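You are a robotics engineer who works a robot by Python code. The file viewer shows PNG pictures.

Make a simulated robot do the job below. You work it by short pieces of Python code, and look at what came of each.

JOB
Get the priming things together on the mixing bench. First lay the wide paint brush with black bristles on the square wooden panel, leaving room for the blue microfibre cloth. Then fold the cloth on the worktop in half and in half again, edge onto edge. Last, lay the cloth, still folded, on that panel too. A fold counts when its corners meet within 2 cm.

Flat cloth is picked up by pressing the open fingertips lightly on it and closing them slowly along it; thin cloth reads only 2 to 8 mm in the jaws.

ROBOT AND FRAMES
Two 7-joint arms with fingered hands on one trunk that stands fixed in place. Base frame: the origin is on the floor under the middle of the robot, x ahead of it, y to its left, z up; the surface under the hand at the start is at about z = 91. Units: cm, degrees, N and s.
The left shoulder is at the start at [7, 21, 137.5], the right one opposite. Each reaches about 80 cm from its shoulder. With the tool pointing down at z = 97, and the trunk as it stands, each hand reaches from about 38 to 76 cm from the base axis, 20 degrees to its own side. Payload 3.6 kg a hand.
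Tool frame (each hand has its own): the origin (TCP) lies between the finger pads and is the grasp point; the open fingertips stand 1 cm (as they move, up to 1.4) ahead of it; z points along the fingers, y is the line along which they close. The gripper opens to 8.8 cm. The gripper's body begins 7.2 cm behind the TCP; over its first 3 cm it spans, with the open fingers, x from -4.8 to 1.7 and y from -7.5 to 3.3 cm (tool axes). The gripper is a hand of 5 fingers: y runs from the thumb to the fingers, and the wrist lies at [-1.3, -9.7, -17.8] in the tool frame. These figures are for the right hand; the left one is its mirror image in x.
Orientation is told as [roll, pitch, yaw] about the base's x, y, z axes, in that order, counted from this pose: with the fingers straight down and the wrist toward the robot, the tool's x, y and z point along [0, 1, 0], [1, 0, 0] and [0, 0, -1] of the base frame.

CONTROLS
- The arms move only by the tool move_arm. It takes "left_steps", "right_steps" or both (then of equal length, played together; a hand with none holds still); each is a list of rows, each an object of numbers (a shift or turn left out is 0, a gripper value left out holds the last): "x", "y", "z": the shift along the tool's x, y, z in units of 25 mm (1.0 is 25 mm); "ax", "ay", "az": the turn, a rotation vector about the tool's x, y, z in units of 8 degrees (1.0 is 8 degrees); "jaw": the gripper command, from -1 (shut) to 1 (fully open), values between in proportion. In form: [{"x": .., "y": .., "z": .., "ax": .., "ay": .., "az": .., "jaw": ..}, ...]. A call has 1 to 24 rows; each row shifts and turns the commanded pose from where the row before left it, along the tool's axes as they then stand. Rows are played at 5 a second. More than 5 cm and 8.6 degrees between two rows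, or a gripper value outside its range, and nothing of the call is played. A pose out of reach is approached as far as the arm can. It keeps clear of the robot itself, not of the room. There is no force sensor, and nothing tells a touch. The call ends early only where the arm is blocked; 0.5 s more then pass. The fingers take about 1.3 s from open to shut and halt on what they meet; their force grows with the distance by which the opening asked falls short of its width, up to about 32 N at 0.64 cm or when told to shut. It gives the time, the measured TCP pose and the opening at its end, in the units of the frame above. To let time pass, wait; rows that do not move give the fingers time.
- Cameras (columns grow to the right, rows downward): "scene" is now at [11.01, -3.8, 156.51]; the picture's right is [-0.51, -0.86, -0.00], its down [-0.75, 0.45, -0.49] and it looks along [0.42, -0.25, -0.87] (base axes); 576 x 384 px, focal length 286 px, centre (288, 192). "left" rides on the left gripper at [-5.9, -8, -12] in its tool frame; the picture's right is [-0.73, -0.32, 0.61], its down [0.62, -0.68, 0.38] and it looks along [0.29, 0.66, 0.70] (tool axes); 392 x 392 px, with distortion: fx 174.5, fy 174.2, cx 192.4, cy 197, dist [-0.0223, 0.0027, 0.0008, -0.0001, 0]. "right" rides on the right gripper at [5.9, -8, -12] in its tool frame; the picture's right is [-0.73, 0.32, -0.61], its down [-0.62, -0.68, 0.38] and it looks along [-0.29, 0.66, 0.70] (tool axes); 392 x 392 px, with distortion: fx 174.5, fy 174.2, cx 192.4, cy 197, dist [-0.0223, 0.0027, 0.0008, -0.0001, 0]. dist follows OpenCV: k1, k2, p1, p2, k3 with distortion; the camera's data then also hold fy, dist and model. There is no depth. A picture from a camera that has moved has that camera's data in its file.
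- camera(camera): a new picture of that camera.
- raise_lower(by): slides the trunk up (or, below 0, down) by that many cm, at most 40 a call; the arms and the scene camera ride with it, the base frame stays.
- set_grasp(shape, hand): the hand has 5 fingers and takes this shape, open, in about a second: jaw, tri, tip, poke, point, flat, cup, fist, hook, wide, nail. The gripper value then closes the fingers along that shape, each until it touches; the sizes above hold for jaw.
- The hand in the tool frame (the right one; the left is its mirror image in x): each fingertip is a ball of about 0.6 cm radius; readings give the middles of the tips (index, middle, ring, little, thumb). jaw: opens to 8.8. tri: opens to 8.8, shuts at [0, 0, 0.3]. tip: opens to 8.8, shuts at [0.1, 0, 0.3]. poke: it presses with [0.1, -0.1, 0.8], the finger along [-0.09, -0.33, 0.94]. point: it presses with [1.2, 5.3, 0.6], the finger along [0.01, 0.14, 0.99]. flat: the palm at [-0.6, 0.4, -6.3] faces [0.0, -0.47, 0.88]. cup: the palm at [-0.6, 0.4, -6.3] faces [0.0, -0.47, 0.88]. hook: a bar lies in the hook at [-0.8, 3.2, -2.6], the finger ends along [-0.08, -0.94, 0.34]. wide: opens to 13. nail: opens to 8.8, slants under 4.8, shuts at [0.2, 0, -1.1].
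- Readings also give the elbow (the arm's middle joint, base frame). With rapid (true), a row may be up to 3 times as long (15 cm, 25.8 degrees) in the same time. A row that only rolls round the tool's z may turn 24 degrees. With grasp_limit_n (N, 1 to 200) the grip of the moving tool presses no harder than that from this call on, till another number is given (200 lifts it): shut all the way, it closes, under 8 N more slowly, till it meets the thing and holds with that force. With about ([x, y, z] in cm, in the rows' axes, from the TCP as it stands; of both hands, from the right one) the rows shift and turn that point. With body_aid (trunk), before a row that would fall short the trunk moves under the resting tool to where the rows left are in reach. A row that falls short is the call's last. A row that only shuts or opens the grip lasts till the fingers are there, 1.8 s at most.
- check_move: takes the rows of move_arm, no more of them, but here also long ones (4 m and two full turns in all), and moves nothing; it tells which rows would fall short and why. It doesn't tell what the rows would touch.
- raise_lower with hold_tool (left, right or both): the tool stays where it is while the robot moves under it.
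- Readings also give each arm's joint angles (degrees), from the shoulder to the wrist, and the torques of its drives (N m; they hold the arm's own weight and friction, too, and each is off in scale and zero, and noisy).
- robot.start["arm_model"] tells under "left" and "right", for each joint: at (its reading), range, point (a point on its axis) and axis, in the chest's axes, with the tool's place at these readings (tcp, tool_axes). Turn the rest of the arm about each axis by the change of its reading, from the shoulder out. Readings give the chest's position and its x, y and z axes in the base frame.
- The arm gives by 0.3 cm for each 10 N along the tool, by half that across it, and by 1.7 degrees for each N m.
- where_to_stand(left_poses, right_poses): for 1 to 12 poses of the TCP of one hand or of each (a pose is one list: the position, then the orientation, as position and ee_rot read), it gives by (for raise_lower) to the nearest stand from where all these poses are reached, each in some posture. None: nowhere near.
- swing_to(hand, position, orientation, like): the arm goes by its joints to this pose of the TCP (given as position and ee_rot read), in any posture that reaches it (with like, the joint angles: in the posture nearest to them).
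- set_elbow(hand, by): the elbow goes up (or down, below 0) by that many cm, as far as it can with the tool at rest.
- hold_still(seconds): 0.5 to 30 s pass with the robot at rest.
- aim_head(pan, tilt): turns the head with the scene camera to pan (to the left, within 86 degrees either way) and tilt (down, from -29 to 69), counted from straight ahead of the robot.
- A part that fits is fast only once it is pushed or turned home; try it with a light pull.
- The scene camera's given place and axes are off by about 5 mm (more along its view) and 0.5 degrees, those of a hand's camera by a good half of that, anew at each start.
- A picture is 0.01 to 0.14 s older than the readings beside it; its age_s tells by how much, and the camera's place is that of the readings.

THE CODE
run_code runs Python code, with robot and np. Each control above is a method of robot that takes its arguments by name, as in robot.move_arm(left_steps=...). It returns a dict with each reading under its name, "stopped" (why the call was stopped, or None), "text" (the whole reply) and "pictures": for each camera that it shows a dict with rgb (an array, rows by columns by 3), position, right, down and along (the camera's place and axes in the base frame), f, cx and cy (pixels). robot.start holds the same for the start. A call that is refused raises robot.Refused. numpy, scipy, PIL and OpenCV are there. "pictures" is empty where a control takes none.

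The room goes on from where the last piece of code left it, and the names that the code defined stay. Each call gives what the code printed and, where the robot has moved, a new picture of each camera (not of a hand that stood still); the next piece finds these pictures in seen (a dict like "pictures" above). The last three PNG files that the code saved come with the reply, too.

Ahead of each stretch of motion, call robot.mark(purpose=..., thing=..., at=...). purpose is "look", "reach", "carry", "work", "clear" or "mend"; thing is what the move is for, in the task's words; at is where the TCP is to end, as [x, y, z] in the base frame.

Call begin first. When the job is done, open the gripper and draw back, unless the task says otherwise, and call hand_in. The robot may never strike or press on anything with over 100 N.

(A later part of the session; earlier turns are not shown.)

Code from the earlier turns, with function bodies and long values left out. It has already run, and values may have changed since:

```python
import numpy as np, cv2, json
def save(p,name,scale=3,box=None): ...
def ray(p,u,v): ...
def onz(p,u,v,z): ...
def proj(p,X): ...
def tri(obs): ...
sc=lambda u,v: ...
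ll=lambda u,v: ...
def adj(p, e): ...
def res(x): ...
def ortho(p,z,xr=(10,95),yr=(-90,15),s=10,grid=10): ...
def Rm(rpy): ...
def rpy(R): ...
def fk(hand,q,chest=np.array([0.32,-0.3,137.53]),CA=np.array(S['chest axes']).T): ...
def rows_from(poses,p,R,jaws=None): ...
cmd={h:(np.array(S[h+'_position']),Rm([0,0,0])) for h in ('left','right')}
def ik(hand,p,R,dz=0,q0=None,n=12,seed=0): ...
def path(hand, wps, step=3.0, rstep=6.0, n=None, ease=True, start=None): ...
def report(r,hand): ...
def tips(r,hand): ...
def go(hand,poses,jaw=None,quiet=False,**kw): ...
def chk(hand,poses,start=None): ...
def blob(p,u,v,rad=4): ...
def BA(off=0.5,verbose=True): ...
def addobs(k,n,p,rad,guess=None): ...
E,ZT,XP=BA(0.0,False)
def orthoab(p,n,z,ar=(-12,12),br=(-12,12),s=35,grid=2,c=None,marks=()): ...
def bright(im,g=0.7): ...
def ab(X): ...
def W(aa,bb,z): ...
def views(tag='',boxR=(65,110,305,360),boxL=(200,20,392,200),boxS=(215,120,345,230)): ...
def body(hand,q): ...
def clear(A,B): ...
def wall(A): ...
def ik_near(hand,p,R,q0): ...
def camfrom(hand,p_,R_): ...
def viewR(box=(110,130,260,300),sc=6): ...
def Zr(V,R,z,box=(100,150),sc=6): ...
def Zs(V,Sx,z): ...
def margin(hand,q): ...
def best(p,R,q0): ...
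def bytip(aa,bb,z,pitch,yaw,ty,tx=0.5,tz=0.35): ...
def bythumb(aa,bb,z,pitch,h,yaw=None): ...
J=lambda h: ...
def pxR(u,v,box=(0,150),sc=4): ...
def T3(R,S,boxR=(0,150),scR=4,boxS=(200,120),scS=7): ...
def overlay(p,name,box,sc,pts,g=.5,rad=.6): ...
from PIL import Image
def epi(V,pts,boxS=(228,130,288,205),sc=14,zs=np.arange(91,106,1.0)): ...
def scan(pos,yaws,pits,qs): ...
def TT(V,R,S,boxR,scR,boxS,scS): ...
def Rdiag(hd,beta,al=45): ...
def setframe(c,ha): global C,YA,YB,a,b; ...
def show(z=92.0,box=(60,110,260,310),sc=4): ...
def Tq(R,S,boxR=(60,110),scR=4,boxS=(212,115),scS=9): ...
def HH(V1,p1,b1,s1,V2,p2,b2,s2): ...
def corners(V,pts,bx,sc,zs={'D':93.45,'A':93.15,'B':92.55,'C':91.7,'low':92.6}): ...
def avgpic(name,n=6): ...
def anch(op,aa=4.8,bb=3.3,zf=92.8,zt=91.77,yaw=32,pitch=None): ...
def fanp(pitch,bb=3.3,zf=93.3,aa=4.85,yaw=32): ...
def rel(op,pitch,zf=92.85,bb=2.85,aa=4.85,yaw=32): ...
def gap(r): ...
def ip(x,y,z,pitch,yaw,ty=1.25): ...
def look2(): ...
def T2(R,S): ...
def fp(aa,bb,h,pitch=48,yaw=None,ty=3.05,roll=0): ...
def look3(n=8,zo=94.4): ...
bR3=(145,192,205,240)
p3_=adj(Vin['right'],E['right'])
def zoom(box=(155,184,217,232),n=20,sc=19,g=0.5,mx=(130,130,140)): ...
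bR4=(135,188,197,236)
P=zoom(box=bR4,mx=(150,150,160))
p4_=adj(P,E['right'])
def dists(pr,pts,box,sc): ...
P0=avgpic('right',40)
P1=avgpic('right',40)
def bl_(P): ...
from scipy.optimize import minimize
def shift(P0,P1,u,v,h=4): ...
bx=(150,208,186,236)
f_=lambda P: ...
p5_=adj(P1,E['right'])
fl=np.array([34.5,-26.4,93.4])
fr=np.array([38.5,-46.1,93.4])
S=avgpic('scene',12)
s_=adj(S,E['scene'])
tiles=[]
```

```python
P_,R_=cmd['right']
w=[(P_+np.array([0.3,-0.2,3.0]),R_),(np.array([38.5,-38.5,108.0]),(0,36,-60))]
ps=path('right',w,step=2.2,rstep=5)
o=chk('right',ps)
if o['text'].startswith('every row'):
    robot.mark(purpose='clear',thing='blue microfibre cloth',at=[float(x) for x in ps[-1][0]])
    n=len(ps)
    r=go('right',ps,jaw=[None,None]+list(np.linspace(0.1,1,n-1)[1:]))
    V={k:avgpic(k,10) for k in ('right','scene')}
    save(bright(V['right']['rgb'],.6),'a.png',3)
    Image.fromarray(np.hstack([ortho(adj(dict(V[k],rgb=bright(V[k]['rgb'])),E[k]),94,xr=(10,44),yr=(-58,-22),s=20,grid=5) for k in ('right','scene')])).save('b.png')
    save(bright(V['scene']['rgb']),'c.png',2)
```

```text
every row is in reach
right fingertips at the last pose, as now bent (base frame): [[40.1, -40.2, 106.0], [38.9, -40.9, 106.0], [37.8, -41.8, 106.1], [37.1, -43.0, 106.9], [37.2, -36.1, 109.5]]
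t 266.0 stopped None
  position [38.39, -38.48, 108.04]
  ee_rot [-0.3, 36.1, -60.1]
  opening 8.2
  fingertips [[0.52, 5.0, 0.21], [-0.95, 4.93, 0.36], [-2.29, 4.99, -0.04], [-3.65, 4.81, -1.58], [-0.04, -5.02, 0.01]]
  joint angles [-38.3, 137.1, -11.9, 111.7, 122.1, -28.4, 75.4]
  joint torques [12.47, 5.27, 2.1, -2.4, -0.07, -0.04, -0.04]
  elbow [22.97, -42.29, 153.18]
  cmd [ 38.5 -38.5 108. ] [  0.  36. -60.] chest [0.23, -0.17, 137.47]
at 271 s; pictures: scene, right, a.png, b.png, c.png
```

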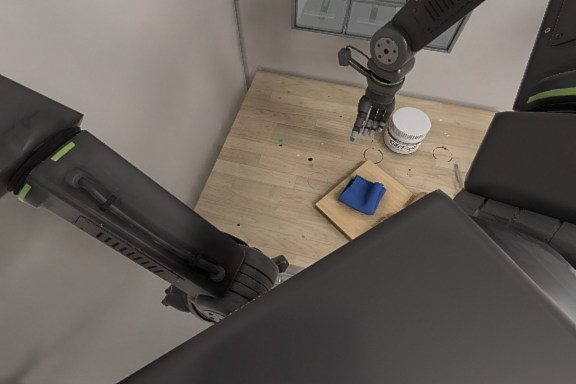

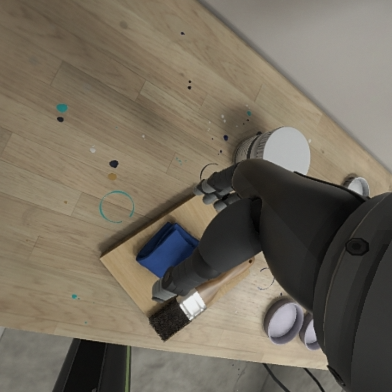

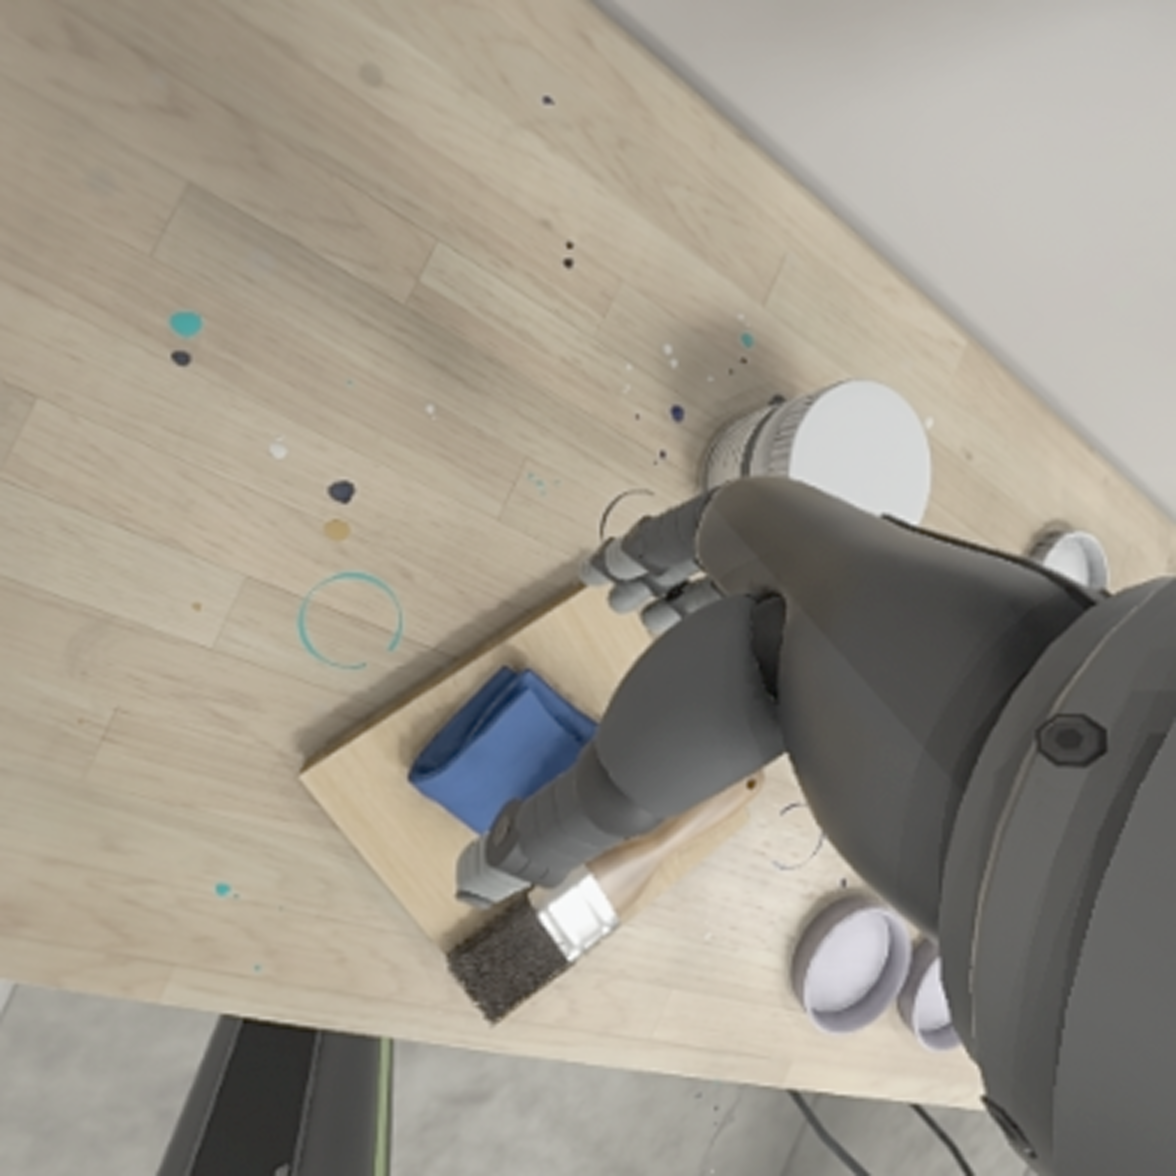

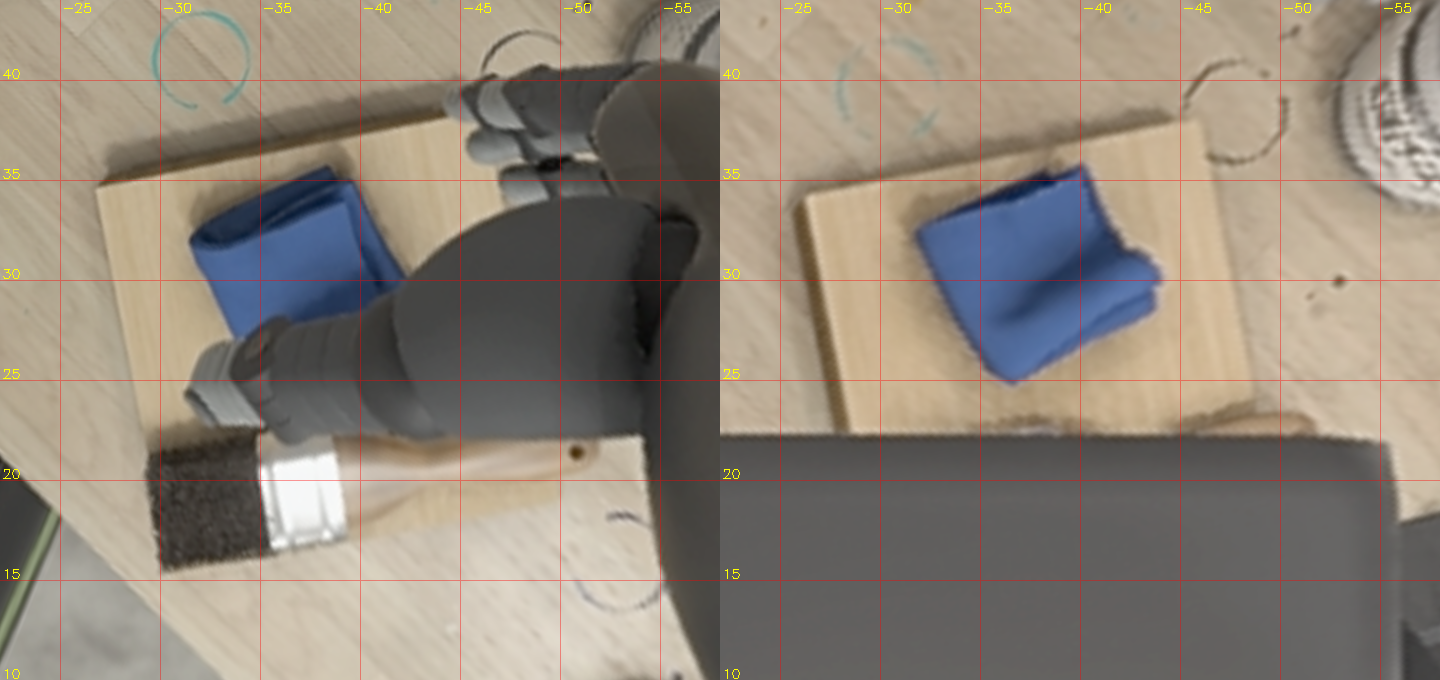

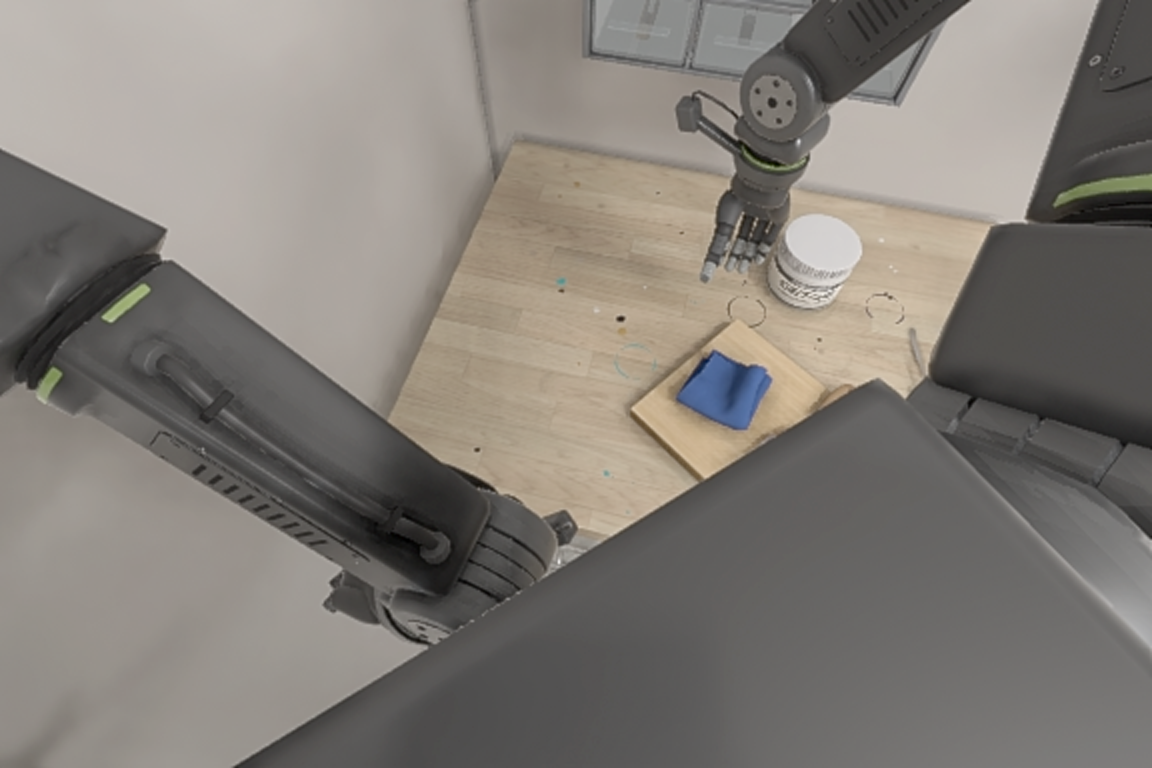

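```python
P6_=avgpic('right',10)
bx2=(155,214,195,246)
Image.fromarray(cv2.resize((255*np.clip(P6_['rgb'][bx2[1]:bx2[3],bx2[0]:bx2[2]].astype(float)/[150,150,150],0,1)**0.55).astype(np.uint8),None,fx=28,fy=28,interpolation=cv2.INTER_LANCZOS4)).save('a.png')
p6_=adj(P6_,E['right'])
for k,X in {'C':W(-1.32,0.39,93.45),'B':W(-0.39,-1.22,94.2),'A':W(-0.57,-0.26,95.4),'D':W(-1.16,-0.67,96.1)}.items():
    print(k,((proj(p6_,X)[0]-bx2[:2]+.5)*28).round())
```

```text
C [387. 183.]
B [700. 289.]
A [619. 246.]
D [617. 398.]
at 275 s; pictures: a.png
```

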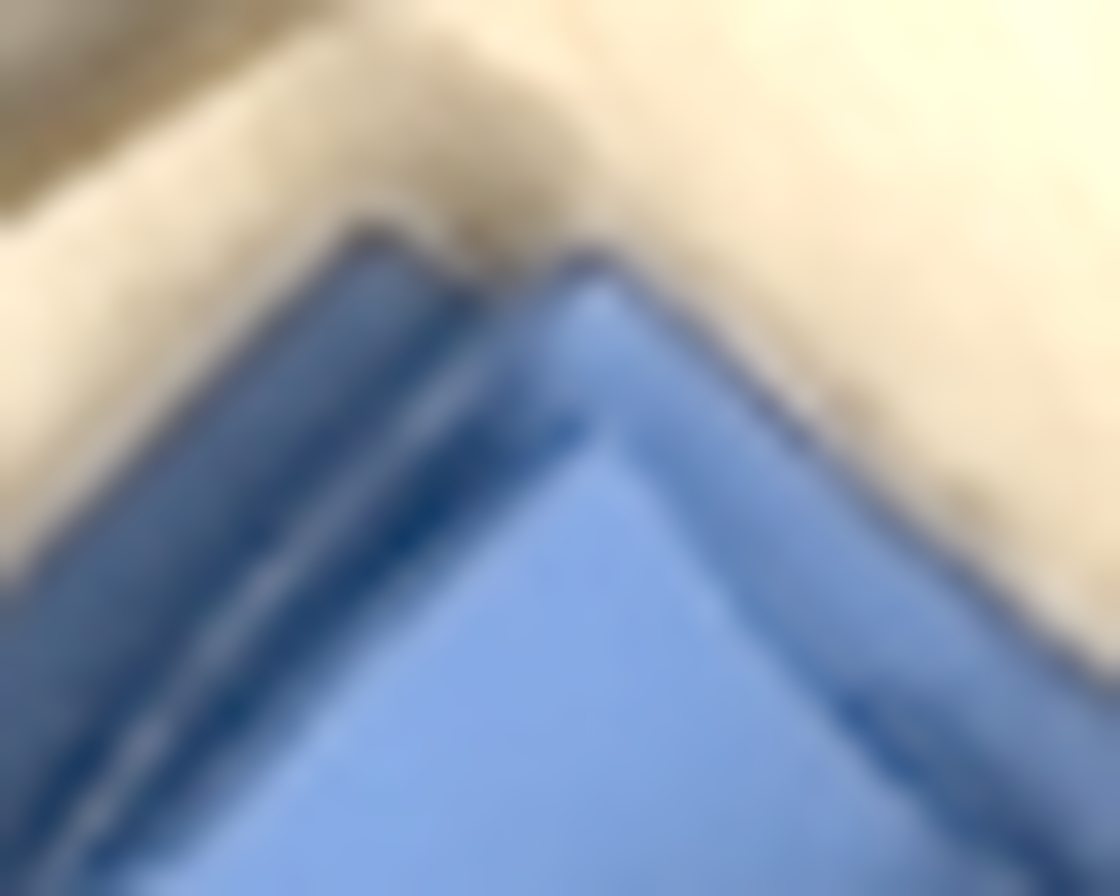

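Request:
hand_in()

```text
Handed in.
```

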